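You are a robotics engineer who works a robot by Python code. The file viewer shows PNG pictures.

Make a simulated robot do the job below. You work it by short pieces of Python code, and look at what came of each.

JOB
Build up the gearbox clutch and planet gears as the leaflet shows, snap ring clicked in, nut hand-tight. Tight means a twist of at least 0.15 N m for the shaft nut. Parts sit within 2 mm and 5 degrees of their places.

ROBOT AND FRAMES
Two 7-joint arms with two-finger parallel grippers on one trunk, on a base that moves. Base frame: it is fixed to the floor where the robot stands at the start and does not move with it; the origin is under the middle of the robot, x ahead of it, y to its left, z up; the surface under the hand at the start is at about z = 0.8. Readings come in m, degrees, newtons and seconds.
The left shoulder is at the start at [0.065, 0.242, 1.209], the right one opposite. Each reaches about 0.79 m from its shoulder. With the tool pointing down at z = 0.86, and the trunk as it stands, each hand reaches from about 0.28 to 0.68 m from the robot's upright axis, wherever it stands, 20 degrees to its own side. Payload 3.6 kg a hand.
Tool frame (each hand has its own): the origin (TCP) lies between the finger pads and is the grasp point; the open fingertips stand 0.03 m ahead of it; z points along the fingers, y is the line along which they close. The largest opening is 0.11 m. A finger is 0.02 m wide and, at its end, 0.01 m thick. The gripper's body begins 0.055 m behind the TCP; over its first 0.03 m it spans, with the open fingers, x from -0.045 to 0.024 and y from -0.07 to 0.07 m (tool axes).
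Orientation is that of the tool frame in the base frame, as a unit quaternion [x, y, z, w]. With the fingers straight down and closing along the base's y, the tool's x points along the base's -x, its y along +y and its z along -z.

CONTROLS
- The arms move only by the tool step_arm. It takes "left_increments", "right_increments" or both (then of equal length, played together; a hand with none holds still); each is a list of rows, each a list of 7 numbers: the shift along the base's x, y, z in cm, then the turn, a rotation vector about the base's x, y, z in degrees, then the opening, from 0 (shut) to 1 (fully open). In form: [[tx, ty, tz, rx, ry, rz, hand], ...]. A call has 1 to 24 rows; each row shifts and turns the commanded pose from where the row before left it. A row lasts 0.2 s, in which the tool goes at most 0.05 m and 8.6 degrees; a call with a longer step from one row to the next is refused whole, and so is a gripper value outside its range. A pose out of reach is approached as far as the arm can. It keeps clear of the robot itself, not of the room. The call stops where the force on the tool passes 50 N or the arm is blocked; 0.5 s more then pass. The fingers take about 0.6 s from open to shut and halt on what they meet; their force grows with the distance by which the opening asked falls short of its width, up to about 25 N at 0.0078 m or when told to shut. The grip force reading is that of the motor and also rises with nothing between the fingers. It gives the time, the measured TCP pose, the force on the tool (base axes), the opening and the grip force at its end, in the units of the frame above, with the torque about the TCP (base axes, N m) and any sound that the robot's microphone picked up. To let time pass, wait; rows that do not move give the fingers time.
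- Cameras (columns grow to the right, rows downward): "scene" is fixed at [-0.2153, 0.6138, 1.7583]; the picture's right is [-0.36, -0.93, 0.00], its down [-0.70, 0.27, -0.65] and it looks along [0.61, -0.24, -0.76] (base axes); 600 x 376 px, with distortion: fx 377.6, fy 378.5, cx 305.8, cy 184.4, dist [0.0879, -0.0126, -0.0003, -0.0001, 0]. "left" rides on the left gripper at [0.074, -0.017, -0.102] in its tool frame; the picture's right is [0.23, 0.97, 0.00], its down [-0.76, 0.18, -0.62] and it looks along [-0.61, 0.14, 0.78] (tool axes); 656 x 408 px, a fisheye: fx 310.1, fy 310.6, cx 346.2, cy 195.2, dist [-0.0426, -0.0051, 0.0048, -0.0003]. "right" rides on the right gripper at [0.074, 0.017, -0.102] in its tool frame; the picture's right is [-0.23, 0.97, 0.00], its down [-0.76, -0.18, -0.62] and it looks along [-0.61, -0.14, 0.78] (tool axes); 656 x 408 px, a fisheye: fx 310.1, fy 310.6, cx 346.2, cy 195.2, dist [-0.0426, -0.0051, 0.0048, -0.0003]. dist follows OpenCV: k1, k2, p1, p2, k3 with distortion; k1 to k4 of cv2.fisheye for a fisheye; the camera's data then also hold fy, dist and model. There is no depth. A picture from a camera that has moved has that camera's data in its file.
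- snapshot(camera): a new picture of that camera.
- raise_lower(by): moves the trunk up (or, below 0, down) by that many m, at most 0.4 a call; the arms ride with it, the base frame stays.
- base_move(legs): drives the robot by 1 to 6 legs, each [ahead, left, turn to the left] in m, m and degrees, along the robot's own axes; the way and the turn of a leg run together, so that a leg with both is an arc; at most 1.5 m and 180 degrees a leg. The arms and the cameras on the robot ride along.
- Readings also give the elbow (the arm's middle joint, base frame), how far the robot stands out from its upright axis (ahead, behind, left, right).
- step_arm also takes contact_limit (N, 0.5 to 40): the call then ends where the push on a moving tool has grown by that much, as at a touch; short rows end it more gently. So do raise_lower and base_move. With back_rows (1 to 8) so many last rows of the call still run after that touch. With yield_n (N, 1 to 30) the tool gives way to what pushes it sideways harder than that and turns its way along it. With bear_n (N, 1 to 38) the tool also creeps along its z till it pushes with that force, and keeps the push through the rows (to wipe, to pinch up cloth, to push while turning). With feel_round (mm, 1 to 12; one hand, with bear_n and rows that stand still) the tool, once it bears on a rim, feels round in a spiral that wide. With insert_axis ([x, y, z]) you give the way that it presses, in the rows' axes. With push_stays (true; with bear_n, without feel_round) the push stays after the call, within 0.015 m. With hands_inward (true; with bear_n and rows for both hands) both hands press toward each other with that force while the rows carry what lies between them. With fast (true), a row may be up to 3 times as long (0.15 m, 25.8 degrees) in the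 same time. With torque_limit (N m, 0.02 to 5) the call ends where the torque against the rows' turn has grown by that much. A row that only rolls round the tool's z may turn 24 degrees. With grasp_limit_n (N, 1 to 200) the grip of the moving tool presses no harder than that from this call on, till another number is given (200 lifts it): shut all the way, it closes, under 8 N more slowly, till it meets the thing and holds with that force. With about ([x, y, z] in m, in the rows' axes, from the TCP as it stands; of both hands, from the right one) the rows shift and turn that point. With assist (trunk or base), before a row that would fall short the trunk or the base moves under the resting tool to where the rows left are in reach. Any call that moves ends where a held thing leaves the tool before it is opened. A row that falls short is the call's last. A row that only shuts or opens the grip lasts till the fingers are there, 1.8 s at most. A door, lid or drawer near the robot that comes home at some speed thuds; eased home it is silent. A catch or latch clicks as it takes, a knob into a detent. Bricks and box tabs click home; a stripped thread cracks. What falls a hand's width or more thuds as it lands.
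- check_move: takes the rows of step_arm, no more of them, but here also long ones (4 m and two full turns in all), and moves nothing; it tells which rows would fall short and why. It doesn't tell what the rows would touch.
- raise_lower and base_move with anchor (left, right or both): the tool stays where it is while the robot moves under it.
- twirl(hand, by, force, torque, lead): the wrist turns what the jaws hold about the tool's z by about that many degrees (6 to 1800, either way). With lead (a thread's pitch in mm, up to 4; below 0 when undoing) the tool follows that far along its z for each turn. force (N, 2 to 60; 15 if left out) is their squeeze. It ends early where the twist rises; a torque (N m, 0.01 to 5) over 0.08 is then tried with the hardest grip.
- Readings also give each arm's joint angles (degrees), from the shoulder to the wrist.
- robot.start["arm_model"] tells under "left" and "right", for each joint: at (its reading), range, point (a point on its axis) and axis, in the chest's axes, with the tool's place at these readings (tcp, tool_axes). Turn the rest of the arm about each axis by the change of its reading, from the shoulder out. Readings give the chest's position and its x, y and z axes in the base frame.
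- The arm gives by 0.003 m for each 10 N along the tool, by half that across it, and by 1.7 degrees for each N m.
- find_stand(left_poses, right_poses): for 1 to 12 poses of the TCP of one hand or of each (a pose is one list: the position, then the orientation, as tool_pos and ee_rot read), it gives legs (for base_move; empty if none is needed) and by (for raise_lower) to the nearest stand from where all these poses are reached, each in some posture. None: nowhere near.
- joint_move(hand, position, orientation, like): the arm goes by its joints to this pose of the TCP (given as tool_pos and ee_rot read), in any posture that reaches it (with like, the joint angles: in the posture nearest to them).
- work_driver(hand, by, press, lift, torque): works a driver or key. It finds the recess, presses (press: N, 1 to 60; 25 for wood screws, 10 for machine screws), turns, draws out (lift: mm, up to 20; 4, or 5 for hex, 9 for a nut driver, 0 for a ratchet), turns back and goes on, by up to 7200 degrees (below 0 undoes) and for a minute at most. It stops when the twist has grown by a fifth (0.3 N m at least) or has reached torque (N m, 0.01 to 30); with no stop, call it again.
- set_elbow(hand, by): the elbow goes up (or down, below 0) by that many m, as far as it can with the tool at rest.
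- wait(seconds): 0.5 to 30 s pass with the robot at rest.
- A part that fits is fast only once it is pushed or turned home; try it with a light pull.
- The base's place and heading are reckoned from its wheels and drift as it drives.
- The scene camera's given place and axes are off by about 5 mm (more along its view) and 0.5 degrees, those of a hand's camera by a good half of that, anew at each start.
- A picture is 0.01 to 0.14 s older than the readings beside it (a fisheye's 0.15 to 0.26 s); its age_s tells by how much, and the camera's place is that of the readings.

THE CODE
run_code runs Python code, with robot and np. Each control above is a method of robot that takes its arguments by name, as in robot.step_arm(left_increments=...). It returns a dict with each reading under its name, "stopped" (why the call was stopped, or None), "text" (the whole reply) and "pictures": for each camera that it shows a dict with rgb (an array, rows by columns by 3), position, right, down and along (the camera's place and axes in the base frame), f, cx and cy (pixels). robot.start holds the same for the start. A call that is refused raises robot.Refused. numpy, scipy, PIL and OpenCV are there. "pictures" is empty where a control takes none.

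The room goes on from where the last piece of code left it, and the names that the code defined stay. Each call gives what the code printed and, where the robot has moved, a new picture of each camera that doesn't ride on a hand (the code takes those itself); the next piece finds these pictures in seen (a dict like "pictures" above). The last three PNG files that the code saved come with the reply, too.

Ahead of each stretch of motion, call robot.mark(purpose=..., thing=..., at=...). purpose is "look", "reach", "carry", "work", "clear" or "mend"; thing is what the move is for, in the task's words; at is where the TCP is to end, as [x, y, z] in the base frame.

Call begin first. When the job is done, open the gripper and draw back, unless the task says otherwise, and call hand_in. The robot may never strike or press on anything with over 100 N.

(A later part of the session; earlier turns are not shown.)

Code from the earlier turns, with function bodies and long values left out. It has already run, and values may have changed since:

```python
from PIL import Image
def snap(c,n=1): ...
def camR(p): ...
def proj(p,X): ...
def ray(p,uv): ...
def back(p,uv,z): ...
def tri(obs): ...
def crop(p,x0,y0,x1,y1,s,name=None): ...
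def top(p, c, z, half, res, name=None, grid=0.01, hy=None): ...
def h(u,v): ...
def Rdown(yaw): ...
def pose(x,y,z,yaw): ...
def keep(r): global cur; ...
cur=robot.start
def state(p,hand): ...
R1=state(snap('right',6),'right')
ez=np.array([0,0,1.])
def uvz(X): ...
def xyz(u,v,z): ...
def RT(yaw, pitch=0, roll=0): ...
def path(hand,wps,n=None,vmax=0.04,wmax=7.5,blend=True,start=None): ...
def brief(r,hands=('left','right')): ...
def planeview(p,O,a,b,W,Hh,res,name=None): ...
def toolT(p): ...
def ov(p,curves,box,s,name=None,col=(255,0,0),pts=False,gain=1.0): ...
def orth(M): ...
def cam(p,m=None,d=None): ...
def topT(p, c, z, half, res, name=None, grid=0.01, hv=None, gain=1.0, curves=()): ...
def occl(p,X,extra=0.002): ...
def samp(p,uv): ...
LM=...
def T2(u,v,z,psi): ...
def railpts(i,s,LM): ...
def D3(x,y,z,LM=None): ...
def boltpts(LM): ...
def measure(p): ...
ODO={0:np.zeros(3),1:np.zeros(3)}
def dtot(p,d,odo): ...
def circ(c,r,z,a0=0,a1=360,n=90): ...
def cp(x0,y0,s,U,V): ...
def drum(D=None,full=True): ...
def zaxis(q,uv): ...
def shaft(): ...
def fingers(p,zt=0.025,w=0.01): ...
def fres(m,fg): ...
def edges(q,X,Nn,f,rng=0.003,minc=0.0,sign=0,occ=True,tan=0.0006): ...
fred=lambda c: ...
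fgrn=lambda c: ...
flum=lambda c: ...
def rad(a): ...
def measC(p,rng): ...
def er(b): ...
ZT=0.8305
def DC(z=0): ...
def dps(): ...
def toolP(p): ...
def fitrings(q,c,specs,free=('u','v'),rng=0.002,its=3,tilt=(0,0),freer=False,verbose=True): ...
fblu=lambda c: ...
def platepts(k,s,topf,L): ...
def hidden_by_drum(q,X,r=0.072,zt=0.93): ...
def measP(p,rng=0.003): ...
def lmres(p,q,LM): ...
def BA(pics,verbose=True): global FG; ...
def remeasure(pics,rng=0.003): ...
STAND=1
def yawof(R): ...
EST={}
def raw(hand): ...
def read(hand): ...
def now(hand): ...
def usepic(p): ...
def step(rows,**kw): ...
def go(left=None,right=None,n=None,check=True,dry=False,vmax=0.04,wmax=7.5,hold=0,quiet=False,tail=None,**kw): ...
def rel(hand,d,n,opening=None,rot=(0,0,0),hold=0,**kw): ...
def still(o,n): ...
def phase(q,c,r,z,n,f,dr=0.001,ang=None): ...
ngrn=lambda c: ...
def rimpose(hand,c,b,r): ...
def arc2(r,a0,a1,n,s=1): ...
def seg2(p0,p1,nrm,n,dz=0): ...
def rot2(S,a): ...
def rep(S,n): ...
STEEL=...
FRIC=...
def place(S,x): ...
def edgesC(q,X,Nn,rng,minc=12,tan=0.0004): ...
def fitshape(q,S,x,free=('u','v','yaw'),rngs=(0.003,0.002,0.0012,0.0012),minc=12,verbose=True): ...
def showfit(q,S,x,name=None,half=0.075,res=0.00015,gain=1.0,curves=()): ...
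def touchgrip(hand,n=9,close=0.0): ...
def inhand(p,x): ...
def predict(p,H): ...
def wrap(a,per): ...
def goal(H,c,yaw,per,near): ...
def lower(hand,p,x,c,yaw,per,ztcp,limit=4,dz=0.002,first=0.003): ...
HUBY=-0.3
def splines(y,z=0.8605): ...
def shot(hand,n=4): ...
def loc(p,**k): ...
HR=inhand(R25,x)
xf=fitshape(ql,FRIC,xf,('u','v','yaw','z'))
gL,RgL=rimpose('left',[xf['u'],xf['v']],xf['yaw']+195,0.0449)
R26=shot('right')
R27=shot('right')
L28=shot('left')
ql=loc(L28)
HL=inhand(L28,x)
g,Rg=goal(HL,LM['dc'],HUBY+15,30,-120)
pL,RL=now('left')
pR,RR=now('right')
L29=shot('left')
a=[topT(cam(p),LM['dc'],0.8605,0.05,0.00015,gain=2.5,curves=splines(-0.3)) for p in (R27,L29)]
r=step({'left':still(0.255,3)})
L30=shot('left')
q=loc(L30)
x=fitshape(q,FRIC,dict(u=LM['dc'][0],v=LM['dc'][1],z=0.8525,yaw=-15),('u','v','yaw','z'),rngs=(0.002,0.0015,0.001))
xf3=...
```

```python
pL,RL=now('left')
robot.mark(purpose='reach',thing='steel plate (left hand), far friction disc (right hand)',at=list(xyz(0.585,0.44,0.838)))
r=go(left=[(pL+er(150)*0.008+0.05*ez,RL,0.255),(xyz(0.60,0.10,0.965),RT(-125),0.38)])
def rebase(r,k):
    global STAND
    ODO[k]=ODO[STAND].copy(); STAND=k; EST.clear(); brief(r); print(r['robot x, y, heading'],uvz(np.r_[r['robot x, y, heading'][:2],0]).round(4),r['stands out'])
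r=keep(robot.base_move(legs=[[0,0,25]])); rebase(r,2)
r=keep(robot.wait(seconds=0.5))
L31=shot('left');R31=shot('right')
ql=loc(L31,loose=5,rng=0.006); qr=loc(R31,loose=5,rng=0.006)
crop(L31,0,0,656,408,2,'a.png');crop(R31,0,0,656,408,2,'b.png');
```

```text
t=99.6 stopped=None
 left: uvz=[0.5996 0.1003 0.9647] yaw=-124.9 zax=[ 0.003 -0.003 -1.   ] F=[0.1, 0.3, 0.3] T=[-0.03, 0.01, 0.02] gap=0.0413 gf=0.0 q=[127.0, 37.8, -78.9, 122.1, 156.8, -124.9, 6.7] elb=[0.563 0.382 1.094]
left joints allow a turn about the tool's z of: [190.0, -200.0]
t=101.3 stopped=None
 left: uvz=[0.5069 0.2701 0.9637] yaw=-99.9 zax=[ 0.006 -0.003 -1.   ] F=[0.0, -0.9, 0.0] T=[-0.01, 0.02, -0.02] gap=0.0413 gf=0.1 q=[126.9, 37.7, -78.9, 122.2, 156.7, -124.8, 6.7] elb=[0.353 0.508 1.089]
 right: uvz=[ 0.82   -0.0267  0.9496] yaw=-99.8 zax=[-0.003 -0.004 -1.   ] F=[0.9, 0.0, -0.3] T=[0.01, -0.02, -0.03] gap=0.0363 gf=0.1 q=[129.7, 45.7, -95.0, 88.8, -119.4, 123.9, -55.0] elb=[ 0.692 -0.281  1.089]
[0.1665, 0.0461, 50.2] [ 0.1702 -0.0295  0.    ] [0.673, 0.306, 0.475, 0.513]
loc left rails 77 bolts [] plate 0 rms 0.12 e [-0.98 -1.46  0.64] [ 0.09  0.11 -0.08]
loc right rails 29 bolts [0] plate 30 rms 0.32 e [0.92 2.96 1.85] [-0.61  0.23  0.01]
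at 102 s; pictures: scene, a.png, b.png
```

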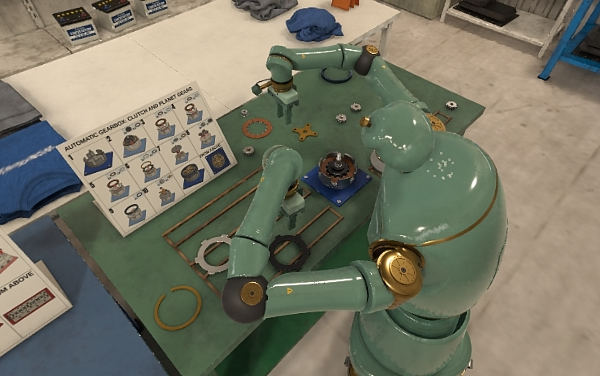

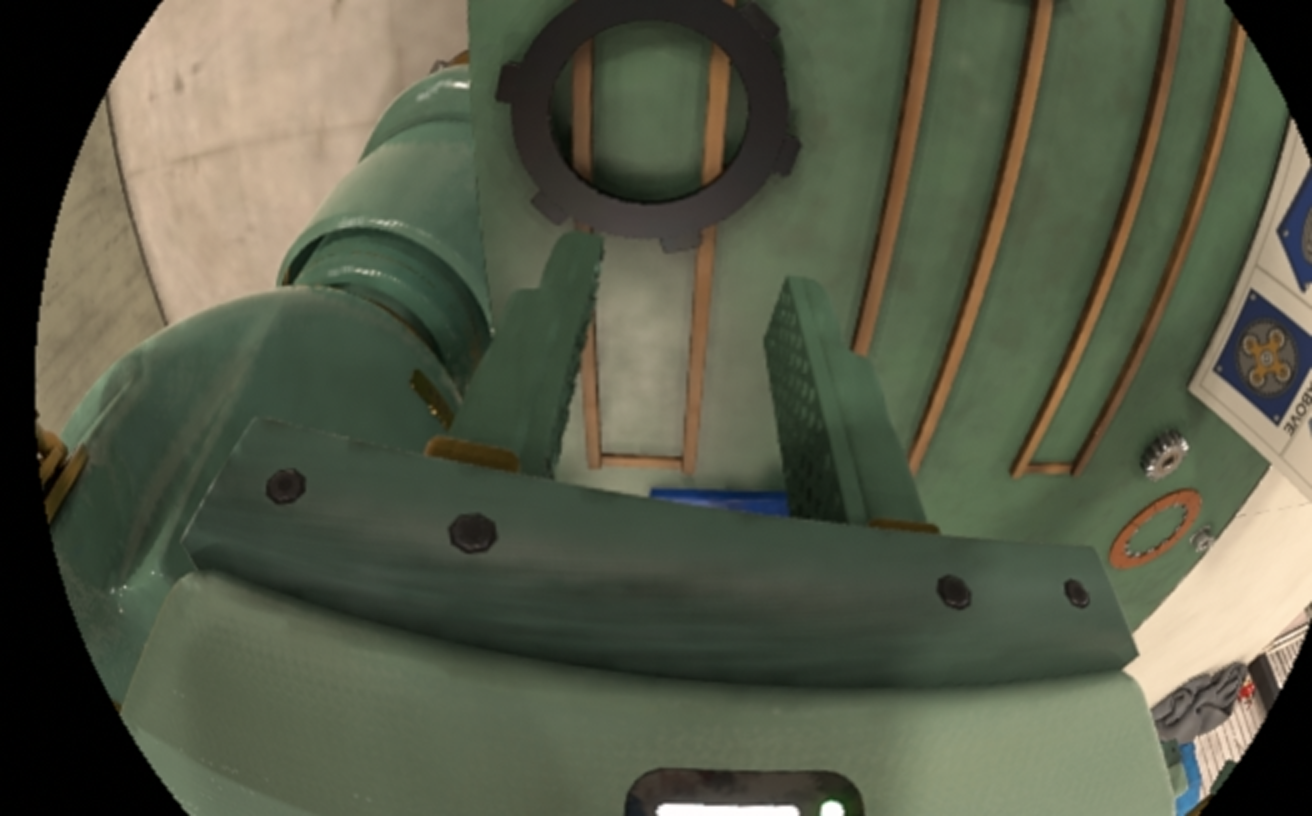

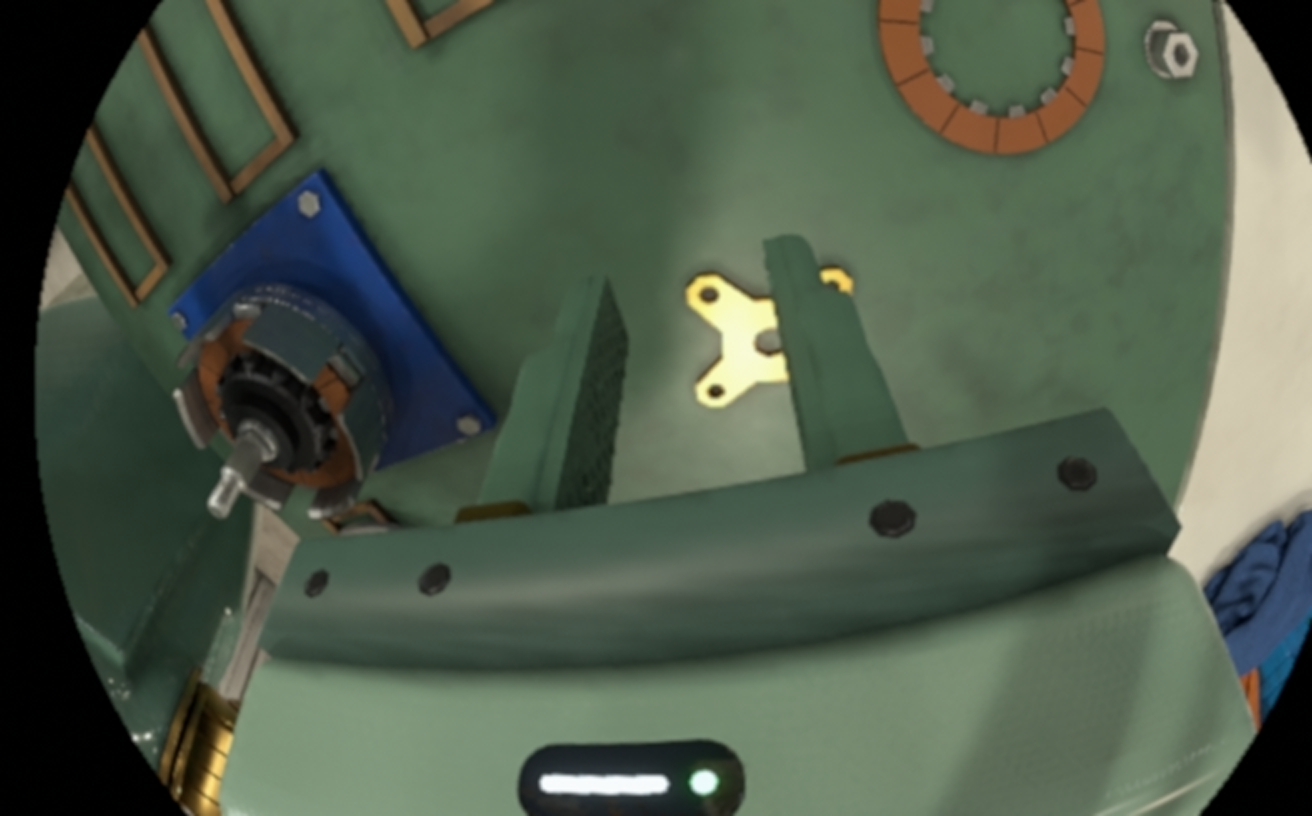

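```python
ql=loc(L31,loose=2); qr=loc(R31,loose=2); usepic(L31); usepic(R31)
PRS=STEEL.copy()
xp=fitshape(ql,STEEL,dict(u=0.488,v=0.281,z=0.8165,yaw=8),('u','v','yaw','s'),rngs=(0.006,0.004,0.002,0.0012,0.0012),minc=8)
showfit(ql,STEEL,xp,'c.png',gain=1.6)
xs=dict(u=0.6304,v=0.4218,z=0.8135,yaw=4.6)
gL,RgL=rimpose('left',[xs['u'],xs['v']],xs['yaw']+180,0.0511); gR,RgR=rimpose('right',[xf3['u'],xf3['v']],xf3['yaw']+195,0.0449)
r=go(left=[(gL+xyz(-0.01,-0.02,0.90),RgL,0.38),(gL+0.866*ez,RgL,0.38)],right=[(gR+xyz(-0.015,0,0.895),RgR,0.33),(gR+0.86*ez,RgR,0.33)],hold=2)
L32=shot('left');R32=shot('right'); ql=loc(L32,loose=2); qr=loc(R32,loose=2); usepic(L32); usepic(R32)
xs=fitshape(ql,STEEL,xs,('u','v','yaw','z'),rngs=(0.004,0.002,0.0012,0.0012)); xf=fitshape(qr,FRIC,xf3,('u','v','yaw','z'),rngs=(0.004,0.002,0.0012,0.0012))
showfit(ql,STEEL,xs,'a.png');showfit(qr,FRIC,xf,'b.png');
```

```text
loc left rails 77 bolts [] plate 0 rms 0.14 e [-0.95 -0.56  0.21] [ 0.    0.06 -0.15]
loc right rails 29 bolts [0] plate 30 rms 0.39 e [0.75 1.83 1.74] [-0.36  0.16 -0.09]
{'a': 0.0, 'b': 0.0, 's': 1.0054, 'yaw': 1.3786, 'u': 0.4892, 'v': 0.2825, 'z': 0.8165} 89 / 162 mad px 0.16
t=103.4 stopped=None
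 left: uvz=[0.5793 0.4178 0.8652] yaw=-85.3 zax=[ 0.004  0.001 -1.   ] F=[0.1, -0.1, 0.0] T=[0.0, -0.03, -0.01] gap=0.0413 gf=0.1 q=[107.4, 47.3, -78.0, 103.1, 134.0, -124.5, -10.8] elb=[0.322 0.537 1.003]
 right: uvz=[ 0.917  -0.0257  0.8602] yaw=-79.0 zax=[-0.002  0.003 -1.   ] F=[-0.2, -0.1, -0.2] T=[-0.02, 0.0, 0.01] gap=0.0363 gf=0.1 q=[118.9, 36.8, -99.2, 62.1, -117.1, 109.6, -86.8] elb=[ 0.71  -0.225  1.044]
left joints allow a turn about the tool's z of: [190.0, -220.0]
right joints allow a turn about the tool's z of: [270.0, -80.0]
loc left rails 37 bolts [] plate 0 rms 0.21 e [-0.64 -0.67 -0.01] [-0.05  0.25  0.12]
loc right rails 0 bolts [] plate 0 rms None e [0. 0. 0.] [0. 0. 0.]
{'a': 0.0, 'b': 0.0, 's': 1.0, 'yaw': 5.2265, 'u': 0.6296, 'v': 0.4223, 'z': 0.8145} 131 / 162 mad px 0.19
{'a': 0.0, 'b': 0.0, 's': 1.0, 'yaw': -4.17, 'u': 0.9657, 'v': -0.016, 'z': 0.8048} 126 / 156 mad px 0.29
at 103 s; pictures: scene, c.png, a.png, b.png
```

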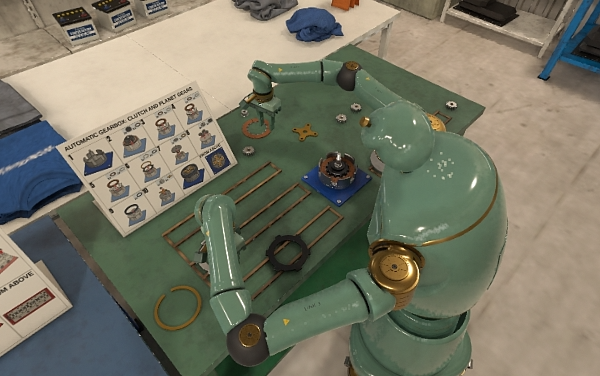

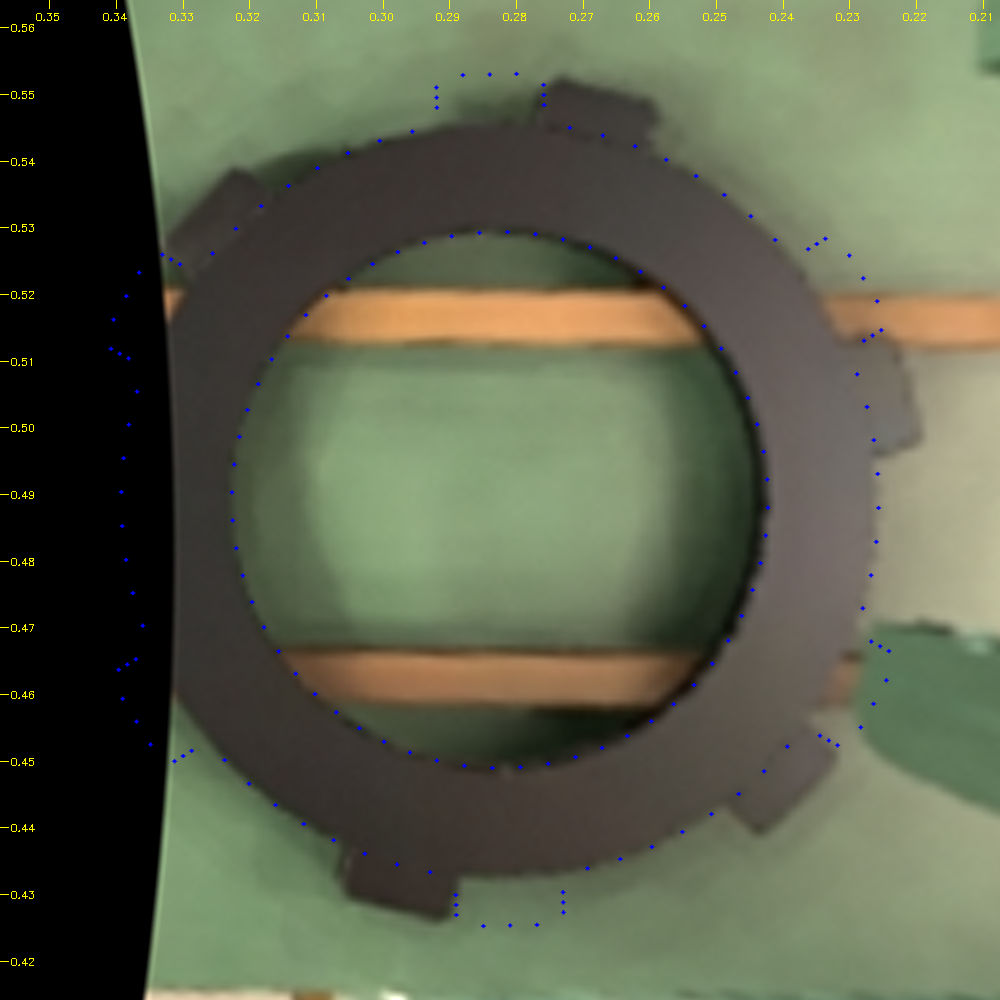

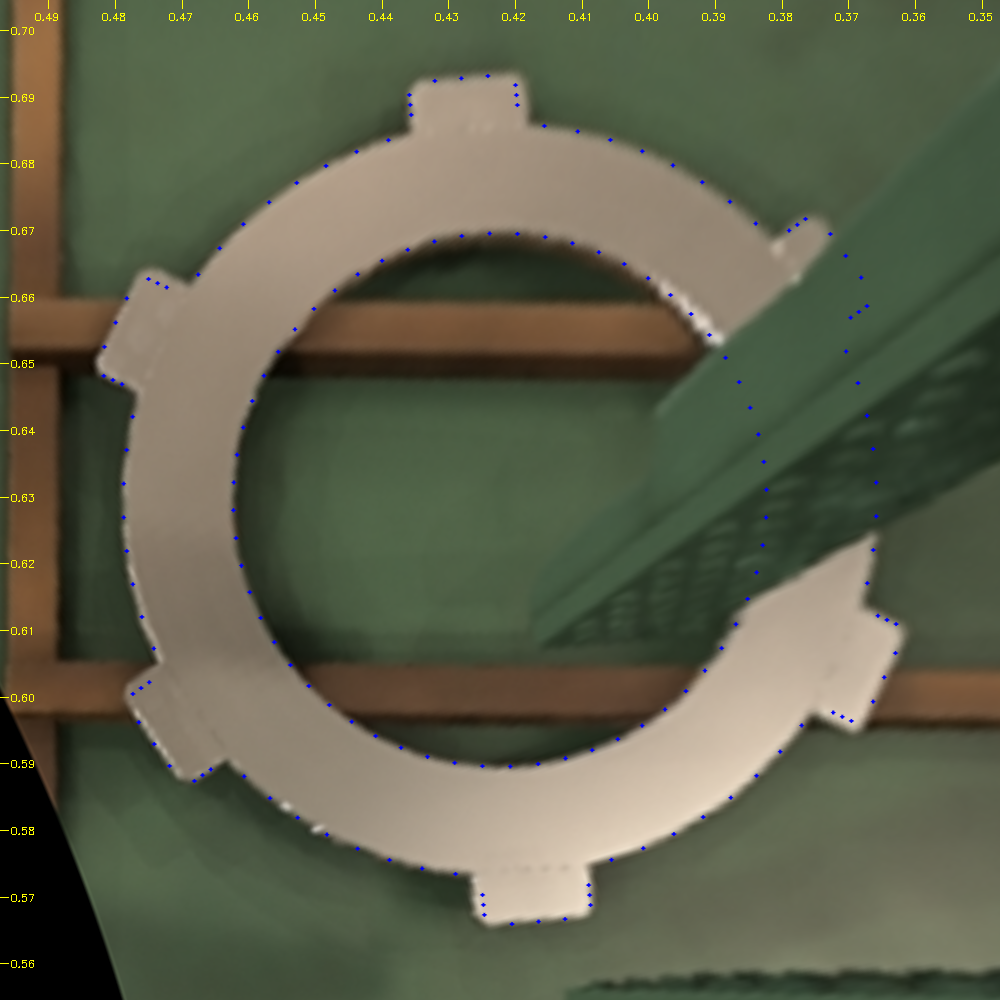

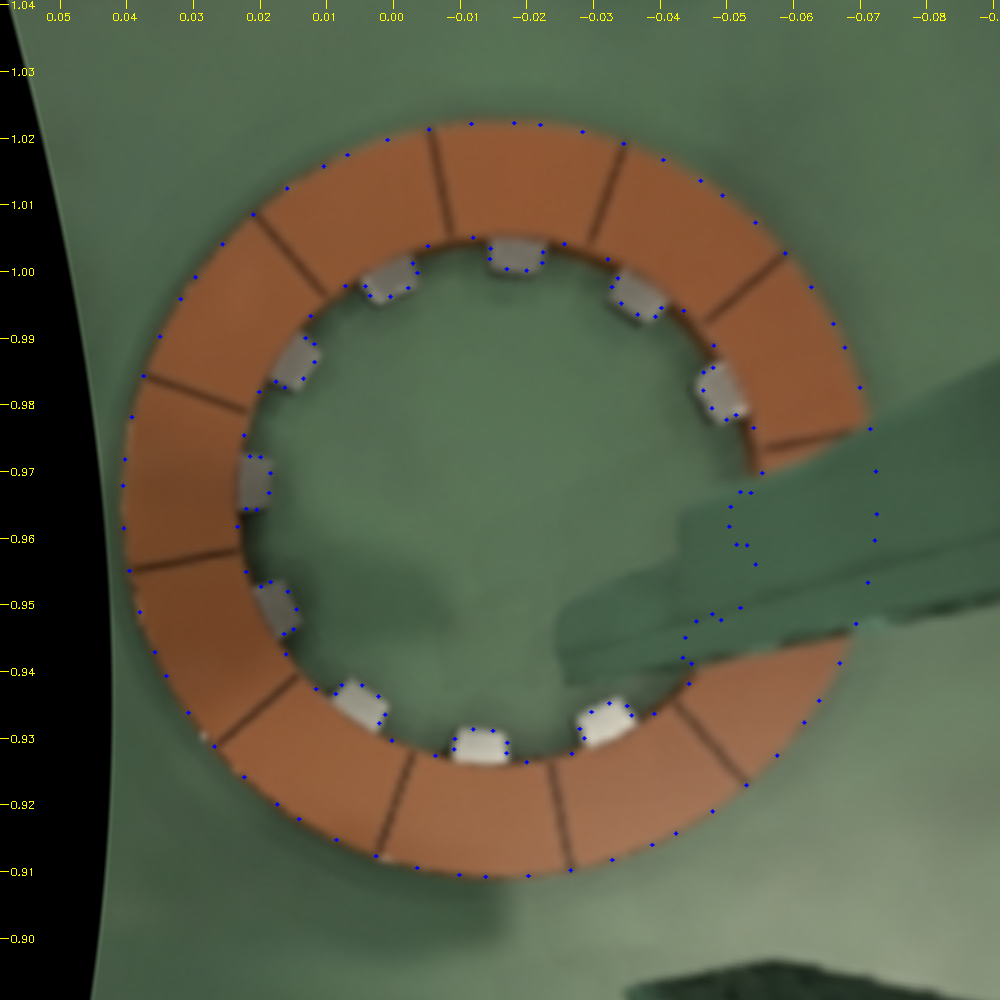

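```python
gL,RgL=rimpose('left',[xs['u'],xs['v']],xs['yaw']+180,0.0511); gR,RgR=rimpose('right',[xf['u'],xf['v']],xf['yaw']+195,0.0449)
r=go(left=[(gL+0.853*ez,RgL,0.35),(gL+0.8415*ez,RgL,0.35)],right=[(gR+0.847*ez,RgR,0.31),(gR+0.835*ez,RgR,0.31)],n=4)
zl=touchgrip('left'); zr=touchgrip('right',10)
L33=shot('left');R33=shot('right'); ql=loc(L33); qr=loc(R33); usepic(L33); usepic(R33)
x=fitshape(ql,STEEL,xs,('u','v','yaw','z')); HL=inhand(L33,x); x=fitshape(qr,FRIC,xf,('u','v','yaw','z')); HR=inhand(R33,x); print(HL,HR)
assert 0.023<cur['left_finger_gap']<0.026 and 0.021<cur['right_finger_gap']<0.025
g,Rg=goal(HL,LM['dc'],dps(),60,-150); pL,RL=now('left'); pR,RR=now('right')
robot.mark(purpose='carry',thing='steel plate',at=list(g+0.891*ez))
r=go(left=[(pL+0.05*ez,RL),(xyz(0.565,0.2,0.96),RT(-120)),(g+0.967*ez,Rg)],right=[(pR+0.05*ez,RR),(xyz(0.80,-0.20,0.96),RT(-120))],tail={'left':still(0,1)+[[0,0,-1.5,0,0,0,0]]*4},hold=2)
L34=shot('left'); q=loc(L34,loose=2); x=fitshape(q,STEEL,predict(L34,HL),('u','v','yaw','a','b'))
ov(q,drum(full=False)+shaft(),(270,0,600,260),4,'a.png',gain=1.2);
```

```text
t=104.7 stopped=None
 left: uvz=[0.5798 0.4172 0.8427] yaw=-84.9 zax=[ 0.006 -0.001 -1.   ] F=[0.3, 0.3, 0.0] T=[-0.02, 0.0, 0.0] gap=0.0384 gf=0.1 q=[103.8, 47.2, -77.6, 103.4, 129.6, -122.0, -12.0] elb=[0.319 0.538 0.99 ]
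 right: uvz=[ 0.9211 -0.0249  0.8343] yaw=-79.1 zax=[-0.001  0.004 -1.   ] F=[0.2, -0.1, -1.0] T=[-0.01, -0.01, 0.0] gap=0.0339 gf=0.0 q=[115.9, 36.6, -98.6, 61.3, -117.0, 106.4, -85.6] elb=[ 0.709 -0.221  1.031]
left joints allow a turn about the tool's z of: [180.0, -220.0]
right joints allow a turn about the tool's z of: [270.0, -90.0]
t=106.6 stopped=stopped in row 7 (left hand): the force on the tool changed by as much as was asked; the commanded pose now lies on the row's line, as far along as the tool got
 left: uvz=[0.5801 0.417  0.8387] yaw=-84.9 zax=[ 0.006 -0.001 -1.   ] F=[0.2, 0.4, -0.2] T=[0.01, 0.01, -0.01] gap=0.0384 gf=0.0 q=[103.3, 47.5, -77.5, 103.7, 129.0, -121.6, -12.2] elb=[0.317 0.539 0.99 ]
left joints allow a turn about the tool's z of: [180.0, -220.0]
stopped in row 7 (left hand): the force on the tool changed by as much as was asked; the commanded pose now lies on the row's line, as far along as the tool got
t=107.8 stopped=None
 left: uvz=[0.5809 0.4176 0.8387] yaw=-84.9 zax=[ 0.006 -0.001 -1.   ] F=[1.1, 0.0, 2.5] T=[-0.01, -0.03, -0.02] gap=0.0243 gf=24.4 q=[103.2, 47.4, -77.5, 103.5, 129.0, -121.6, -12.4] elb=[0.317 0.539 0.99 ]
left joints allow a turn about the tool's z of: [180.0, -220.0]
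t=109.9 stopped=stopped in row 8 (right hand): the force on the tool changed by as much as was asked; the commanded pose now lies on the row's line, as far along as the tool got
 right: uvz=[ 0.921  -0.027   0.8308] yaw=-79.1 zax=[-0.001  0.004 -1.   ] F=[0.9, 0.8, -0.1] T=[0.01, 0.0, 0.0] gap=0.0339 gf=0.1 q=[115.4, 36.6, -98.5, 61.2, -117.0, 105.9, -85.4] elb=[ 0.712 -0.225  1.033]
right joints allow a turn about the tool's z of: [270.0, -90.0]
stopped in row 8 (right hand): the force on the tool changed by as much as was asked; the commanded pose now lies on the row's line, as far along as the tool got
t=111.0 stopped=None
 right: uvz=[ 0.9207 -0.0266  0.8306] yaw=-79.1 zax=[-0.002  0.006 -1.   ] F=[0.1, 0.7, -0.4] T=[0.03, 0.01, 0.0] gap=0.0228 gf=24.5 q=[115.4, 36.5, -98.5, 61.2, -116.9, 105.9, -85.4] elb=[ 0.712 -0.225  1.033]
right joints allow a turn about the tool's z of: [270.0, -90.0]
loc left rails 28 bolts [] plate 0 rms 0.19 e [-0.85  0.91 -0.92] [0.05 0.09 0.05]
loc right rails 0 bolts [] plate 9 rms 0.28 e [-0.1   0.    0.21] [-0.01  0.07 -0.01]
{'a': 0.0, 'b': 0.0, 's': 1.0, 'yaw': 4.0891, 'u': 0.6304, 'v': 0.4226, 'z': 0.8143} 111 / 162 mad px 0.24
{'a': 0.0, 'b': 0.0, 's': 1.0, 'yaw': -5.2262, 'u': 0.9646, 'v': -0.0189, 'z': 0.8063} 115 / 156 mad px 0.29
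{'c': array([5.31739574e-05, 5.10351631e-02, 2.38362316e-02]), 'dy': np.float64(88.9318058206855)} {'c': array([-0.00043901,  0.04449745,  0.02474662]), 'dy': np.float64(73.92794536134785)}
t=115.3 stopped=None
 left: uvz=[0.5506 0.011  0.9063] yaw=-149.1 zax=[ 0.002  0.002 -1.   ] F=[0.1, 0.4, -1.6] T=[0.07, 0.06, 0.0] gap=0.0243 gf=25.9 q=[115.2, -12.0, -77.3, 98.7, 141.0, -125.7, -17.8] elb=[0.506 0.291 1.041]
 right: uvz=[ 0.7999 -0.1987  0.9593] yaw=-119.8 zax=[ 0.004 -0.001 -1.   ] F=[-0.5, -0.3, -0.3] T=[0.0, 0.02, 0.01] gap=0.0227 gf=25.2 q=[140.6, 72.7, -100.8, 101.8, -127.5, 134.7, -55.5] elb=[ 0.619 -0.407  1.063]
left joints allow a turn about the tool's z of: [180.0, -240.0]
right joints allow a turn about the tool's z of: [250.0, -120.0]
loc left rails 16 bolts [3] plate 15 rms 0.38 e [0.01 0.52 0.5 ] [-0.03 -0.06  0.17]
{'a': -0.0002, 'b': -0.0007, 's': 1.0, 'yaw': -59.9671, 'u': 0.5771, 'v': -0.0322, 'z': 0.8836} 113 / 162 mad px 0.26
at 115 s; pictures: scene, a.png
```

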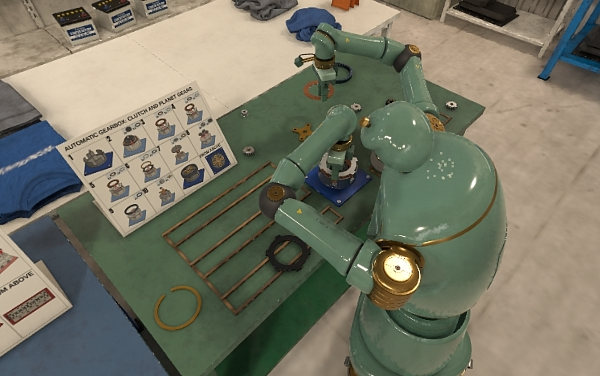

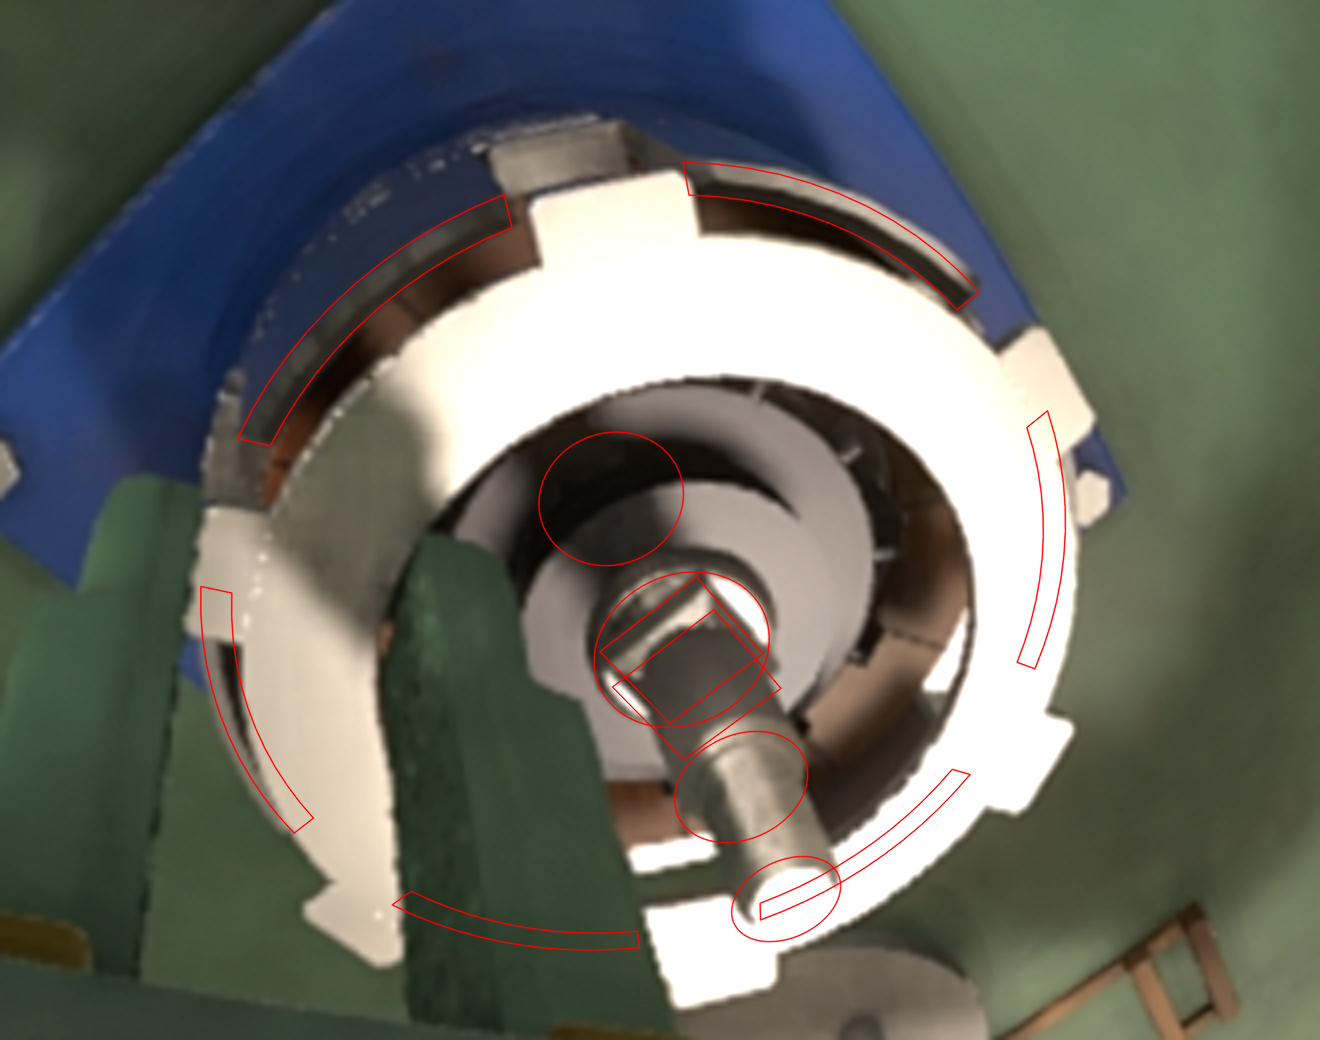

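```python
r=lower('left',L34,x,LM['dc'],dps(),60,0.8915)
assert not r['stopped']
robot.mark(purpose='clear',thing='steel plate',at=list(now('left')[0]+0.07*ez))
r=step({'left':still(0.28,3)}); brief(r,['left'])
L35=shot('left'); q=loc(L35); usepic(L35)
x=fitshape(q,STEEL,dict(u=LM['dc'][0],v=LM['dc'][1],z=0.8565,yaw=0),('u','v','yaw','z'),rngs=(0.002,0.0015,0.001))
ov(q,[],(270,0,600,260),4,'a.png',gain=1.2); showfit(q,STEEL,x,'b.png');
topT(q,LM['dc'],0.8605,0.05,0.00015,'c.png',gain=2,curves=splines(-0.3))
xp=fitshape(cam(L31),STEEL,dict(u=0.489,v=0.2825,z=0.8165,yaw=-14),('u','v','yaw','z'),minc=8)
```

```text
corr [ 0.13 -0.37  0.  ] -0.45
t=117.2 stopped=None
 left: uvz=[0.5515 0.0105 0.892 ] yaw=-149.6 zax=[-0.002  0.002 -1.   ] F=[-0.7, 3.5, 1.1] T=[-0.05, 0.05, 0.01] gap=0.0243 gf=24.9 q=[113.0, -12.0, -78.4, 99.1, 138.7, -125.2, -18.7] elb=[0.508 0.291 1.028]
left joints allow a turn about the tool's z of: [180.0, -240.0]
t=118.2 stopped=None
 left: uvz=[0.5512 0.0115 0.8921] yaw=-149.6 zax=[-0.002  0.002 -1.   ] F=[-0.9, 0.5, 0.7] T=[0.01, 0.07, -0.01] gap=0.0314 gf=0.0 q=[112.9, -12.0, -78.4, 99.0, 138.6, -125.1, -18.7] elb=[0.508 0.291 1.029]
left joints allow a turn about the tool's z of: [180.0, -240.0]
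loc left rails 14 bolts [] plate 19 rms 0.18 e [ 0.2  -0.65  0.29] [-0.03 -0.    0.08]
{'a': 0.0, 'b': 0.0, 's': 1.0, 'yaw': 0.4864, 'u': 0.577, 'v': -0.0321, 'z': 0.8578} 122 / 162 mad px 0.43
{'a': 0.0, 'b': 0.0, 's': 1.0, 'yaw': -14.4575, 'u': 0.4892, 'v': 0.2827, 'z': 0.8178} 128 / 162 mad px 0.28
at 118 s; pictures: scene, a.png, b.png, c.png
```

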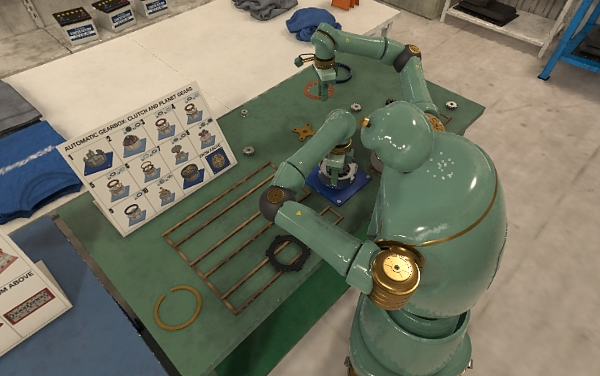

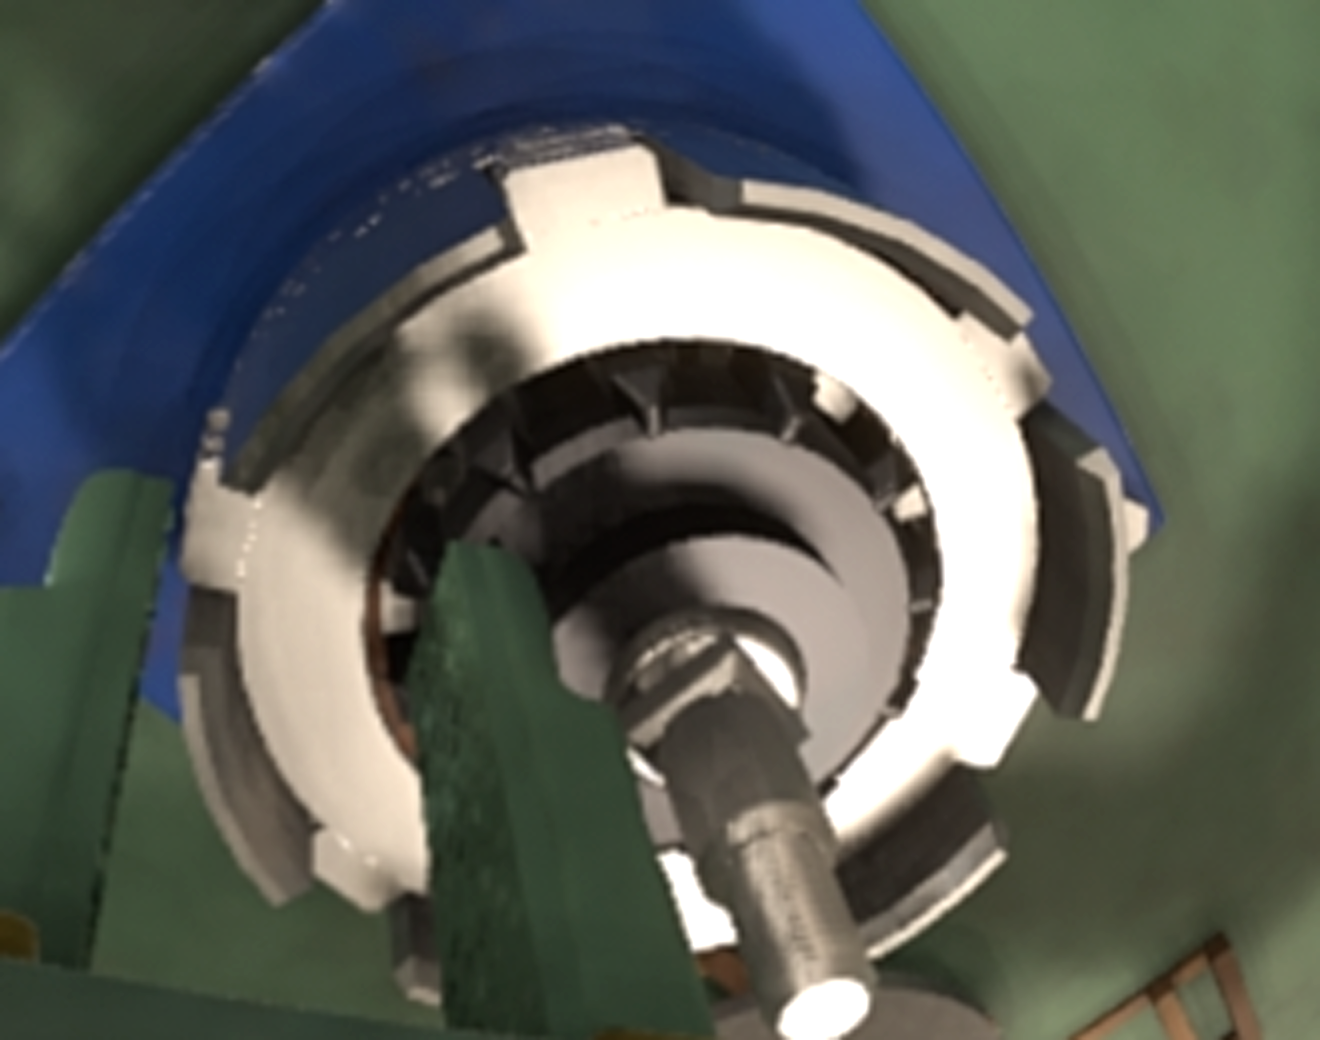

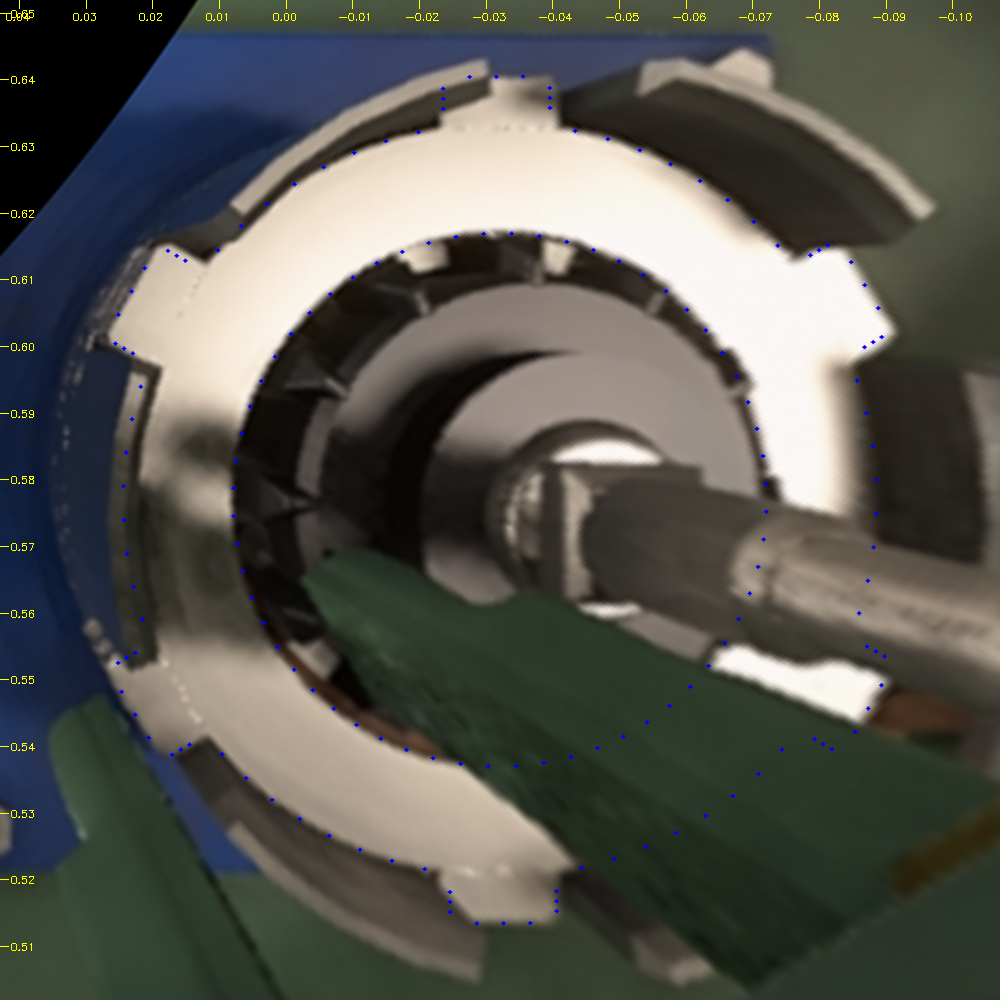

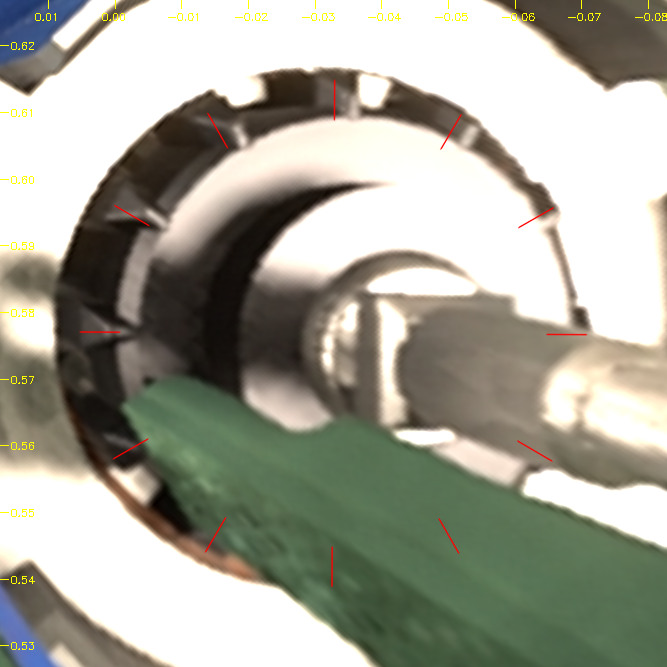

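```python
gL,RgL=rimpose('left',[xp['u'],xp['v']],xp['yaw']+120,0.0511)
g,Rg=goal(HR,LM['dc'],HUBY+15,30,-150); pL,RL=now('left'); pR,RR=now('right'); print(yawof(Rg))
robot.mark(purpose='carry',thing='friction disc (right hand); left hand goes to the pressure plate',at=list(g+0.902*ez))
r=go(left=[(pL+0.06*ez,RL,0.28),(xyz(0.52,0.16,0.95),RT(-156),0.34),(gL+xyz(0.003,-0.02,0.90),RgL,0.38),(gL+0.87*ez,RgL,0.38)],right=[(xyz(0.72,-0.16,0.968),RT(-130)),(g+0.968*ez,Rg)],vmax=0.03,tail={'right':still(0,1)+[[0,0,-1.45,0,0,0,0]]*4},hold=2,dry=True)
```

```text
-149.22794536134785
22 every row is in reach
at 118 s; pictures: scene
```

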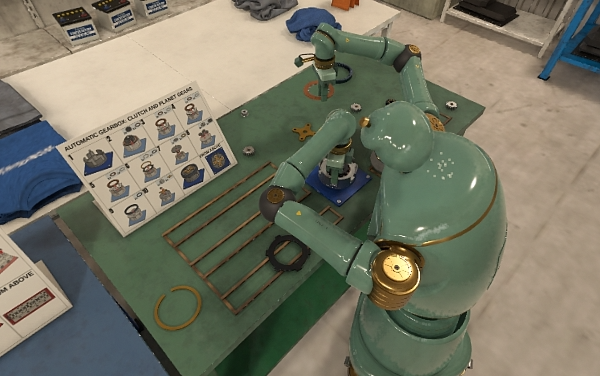

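```python
r=go(left=[(pL+0.06*ez,RL,0.28),(xyz(0.52,0.16,0.95),RT(-156),0.34),(gL+xyz(0.003,-0.02,0.90),RgL,0.38),(gL+0.87*ez,RgL,0.38)],right=[(xyz(0.72,-0.16,0.968),RT(-130)),(g+0.968*ez,Rg)],vmax=0.03,tail={'right':still(0,1)+[[0,0,-1.45,0,0,0,0]]*4},hold=2)
R36=shot('right'); q=loc(R36,loose=2); x=fitshape(q,FRIC,predict(R36,HR),('u','v','yaw','a','b'))
ov(q,drum(full=False)+shaft()+splines(-0.3,0.863),(270,0,600,240),4,'a.png',gain=1.3);
L36=shot('left'); ql=loc(L36); xp=fitshape(ql,STEEL,xp,('u','v','yaw','z'),minc=8); showfit(ql,STEEL,xp,'b.png',gain=1.5);
```

```text
t=122.7 stopped=None
 left: uvz=[0.4758 0.3313 0.8692] yaw=-164.8 zax=[-0.002 -0.002 -1.   ] F=[0.3, -0.1, 1.1] T=[-0.01, -0.02, -0.01] gap=0.041 gf=0.1 q=[100.8, 51.3, -68.1, 132.4, 144.4, -132.2, -60.3] elb=[0.299 0.545 0.983]
 right: uvz=[0.5541 0.0066 0.9094] yaw=-149.0 zax=[-0.002 -0.006 -1.   ] F=[0.0, -0.3, -1.1] T=[0.04, 0.04, -0.02] gap=0.0229 gf=25.2 q=[119.1, 38.1, -76.7, 139.0, -111.4, 119.7, 55.9] elb=[ 0.705 -0.235  1.057]
left joints allow a turn about the tool's z of: [130.0, -280.0]
right joints allow a turn about the tool's z of: [140.0, -230.0]
loc right rails 32 bolts [] plate 13 rms 0.3 e [-0.2   0.23 -0.07] [-0.12  0.06 -0.07]
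{'a': -0.0024, 'b': -0.0035, 's': 1.0, 'yaw': -75.4931, 'u': 0.5765, 'v': -0.0324, 'z': 0.8852} 109 / 156 mad px 0.31
loc left rails 18 bolts [3] plate 14 rms 0.5 e [ 0.88 -0.63 -0.37] [-0.13 -0.09 -0.31]
{'a': 0.0, 'b': 0.0, 's': 1.0, 'yaw': -14.4528, 'u': 0.4894, 'v': 0.283, 'z': 0.8179} 127 / 162 mad px 0.48
at 123 s; pictures: scene, a.png, b.png
```

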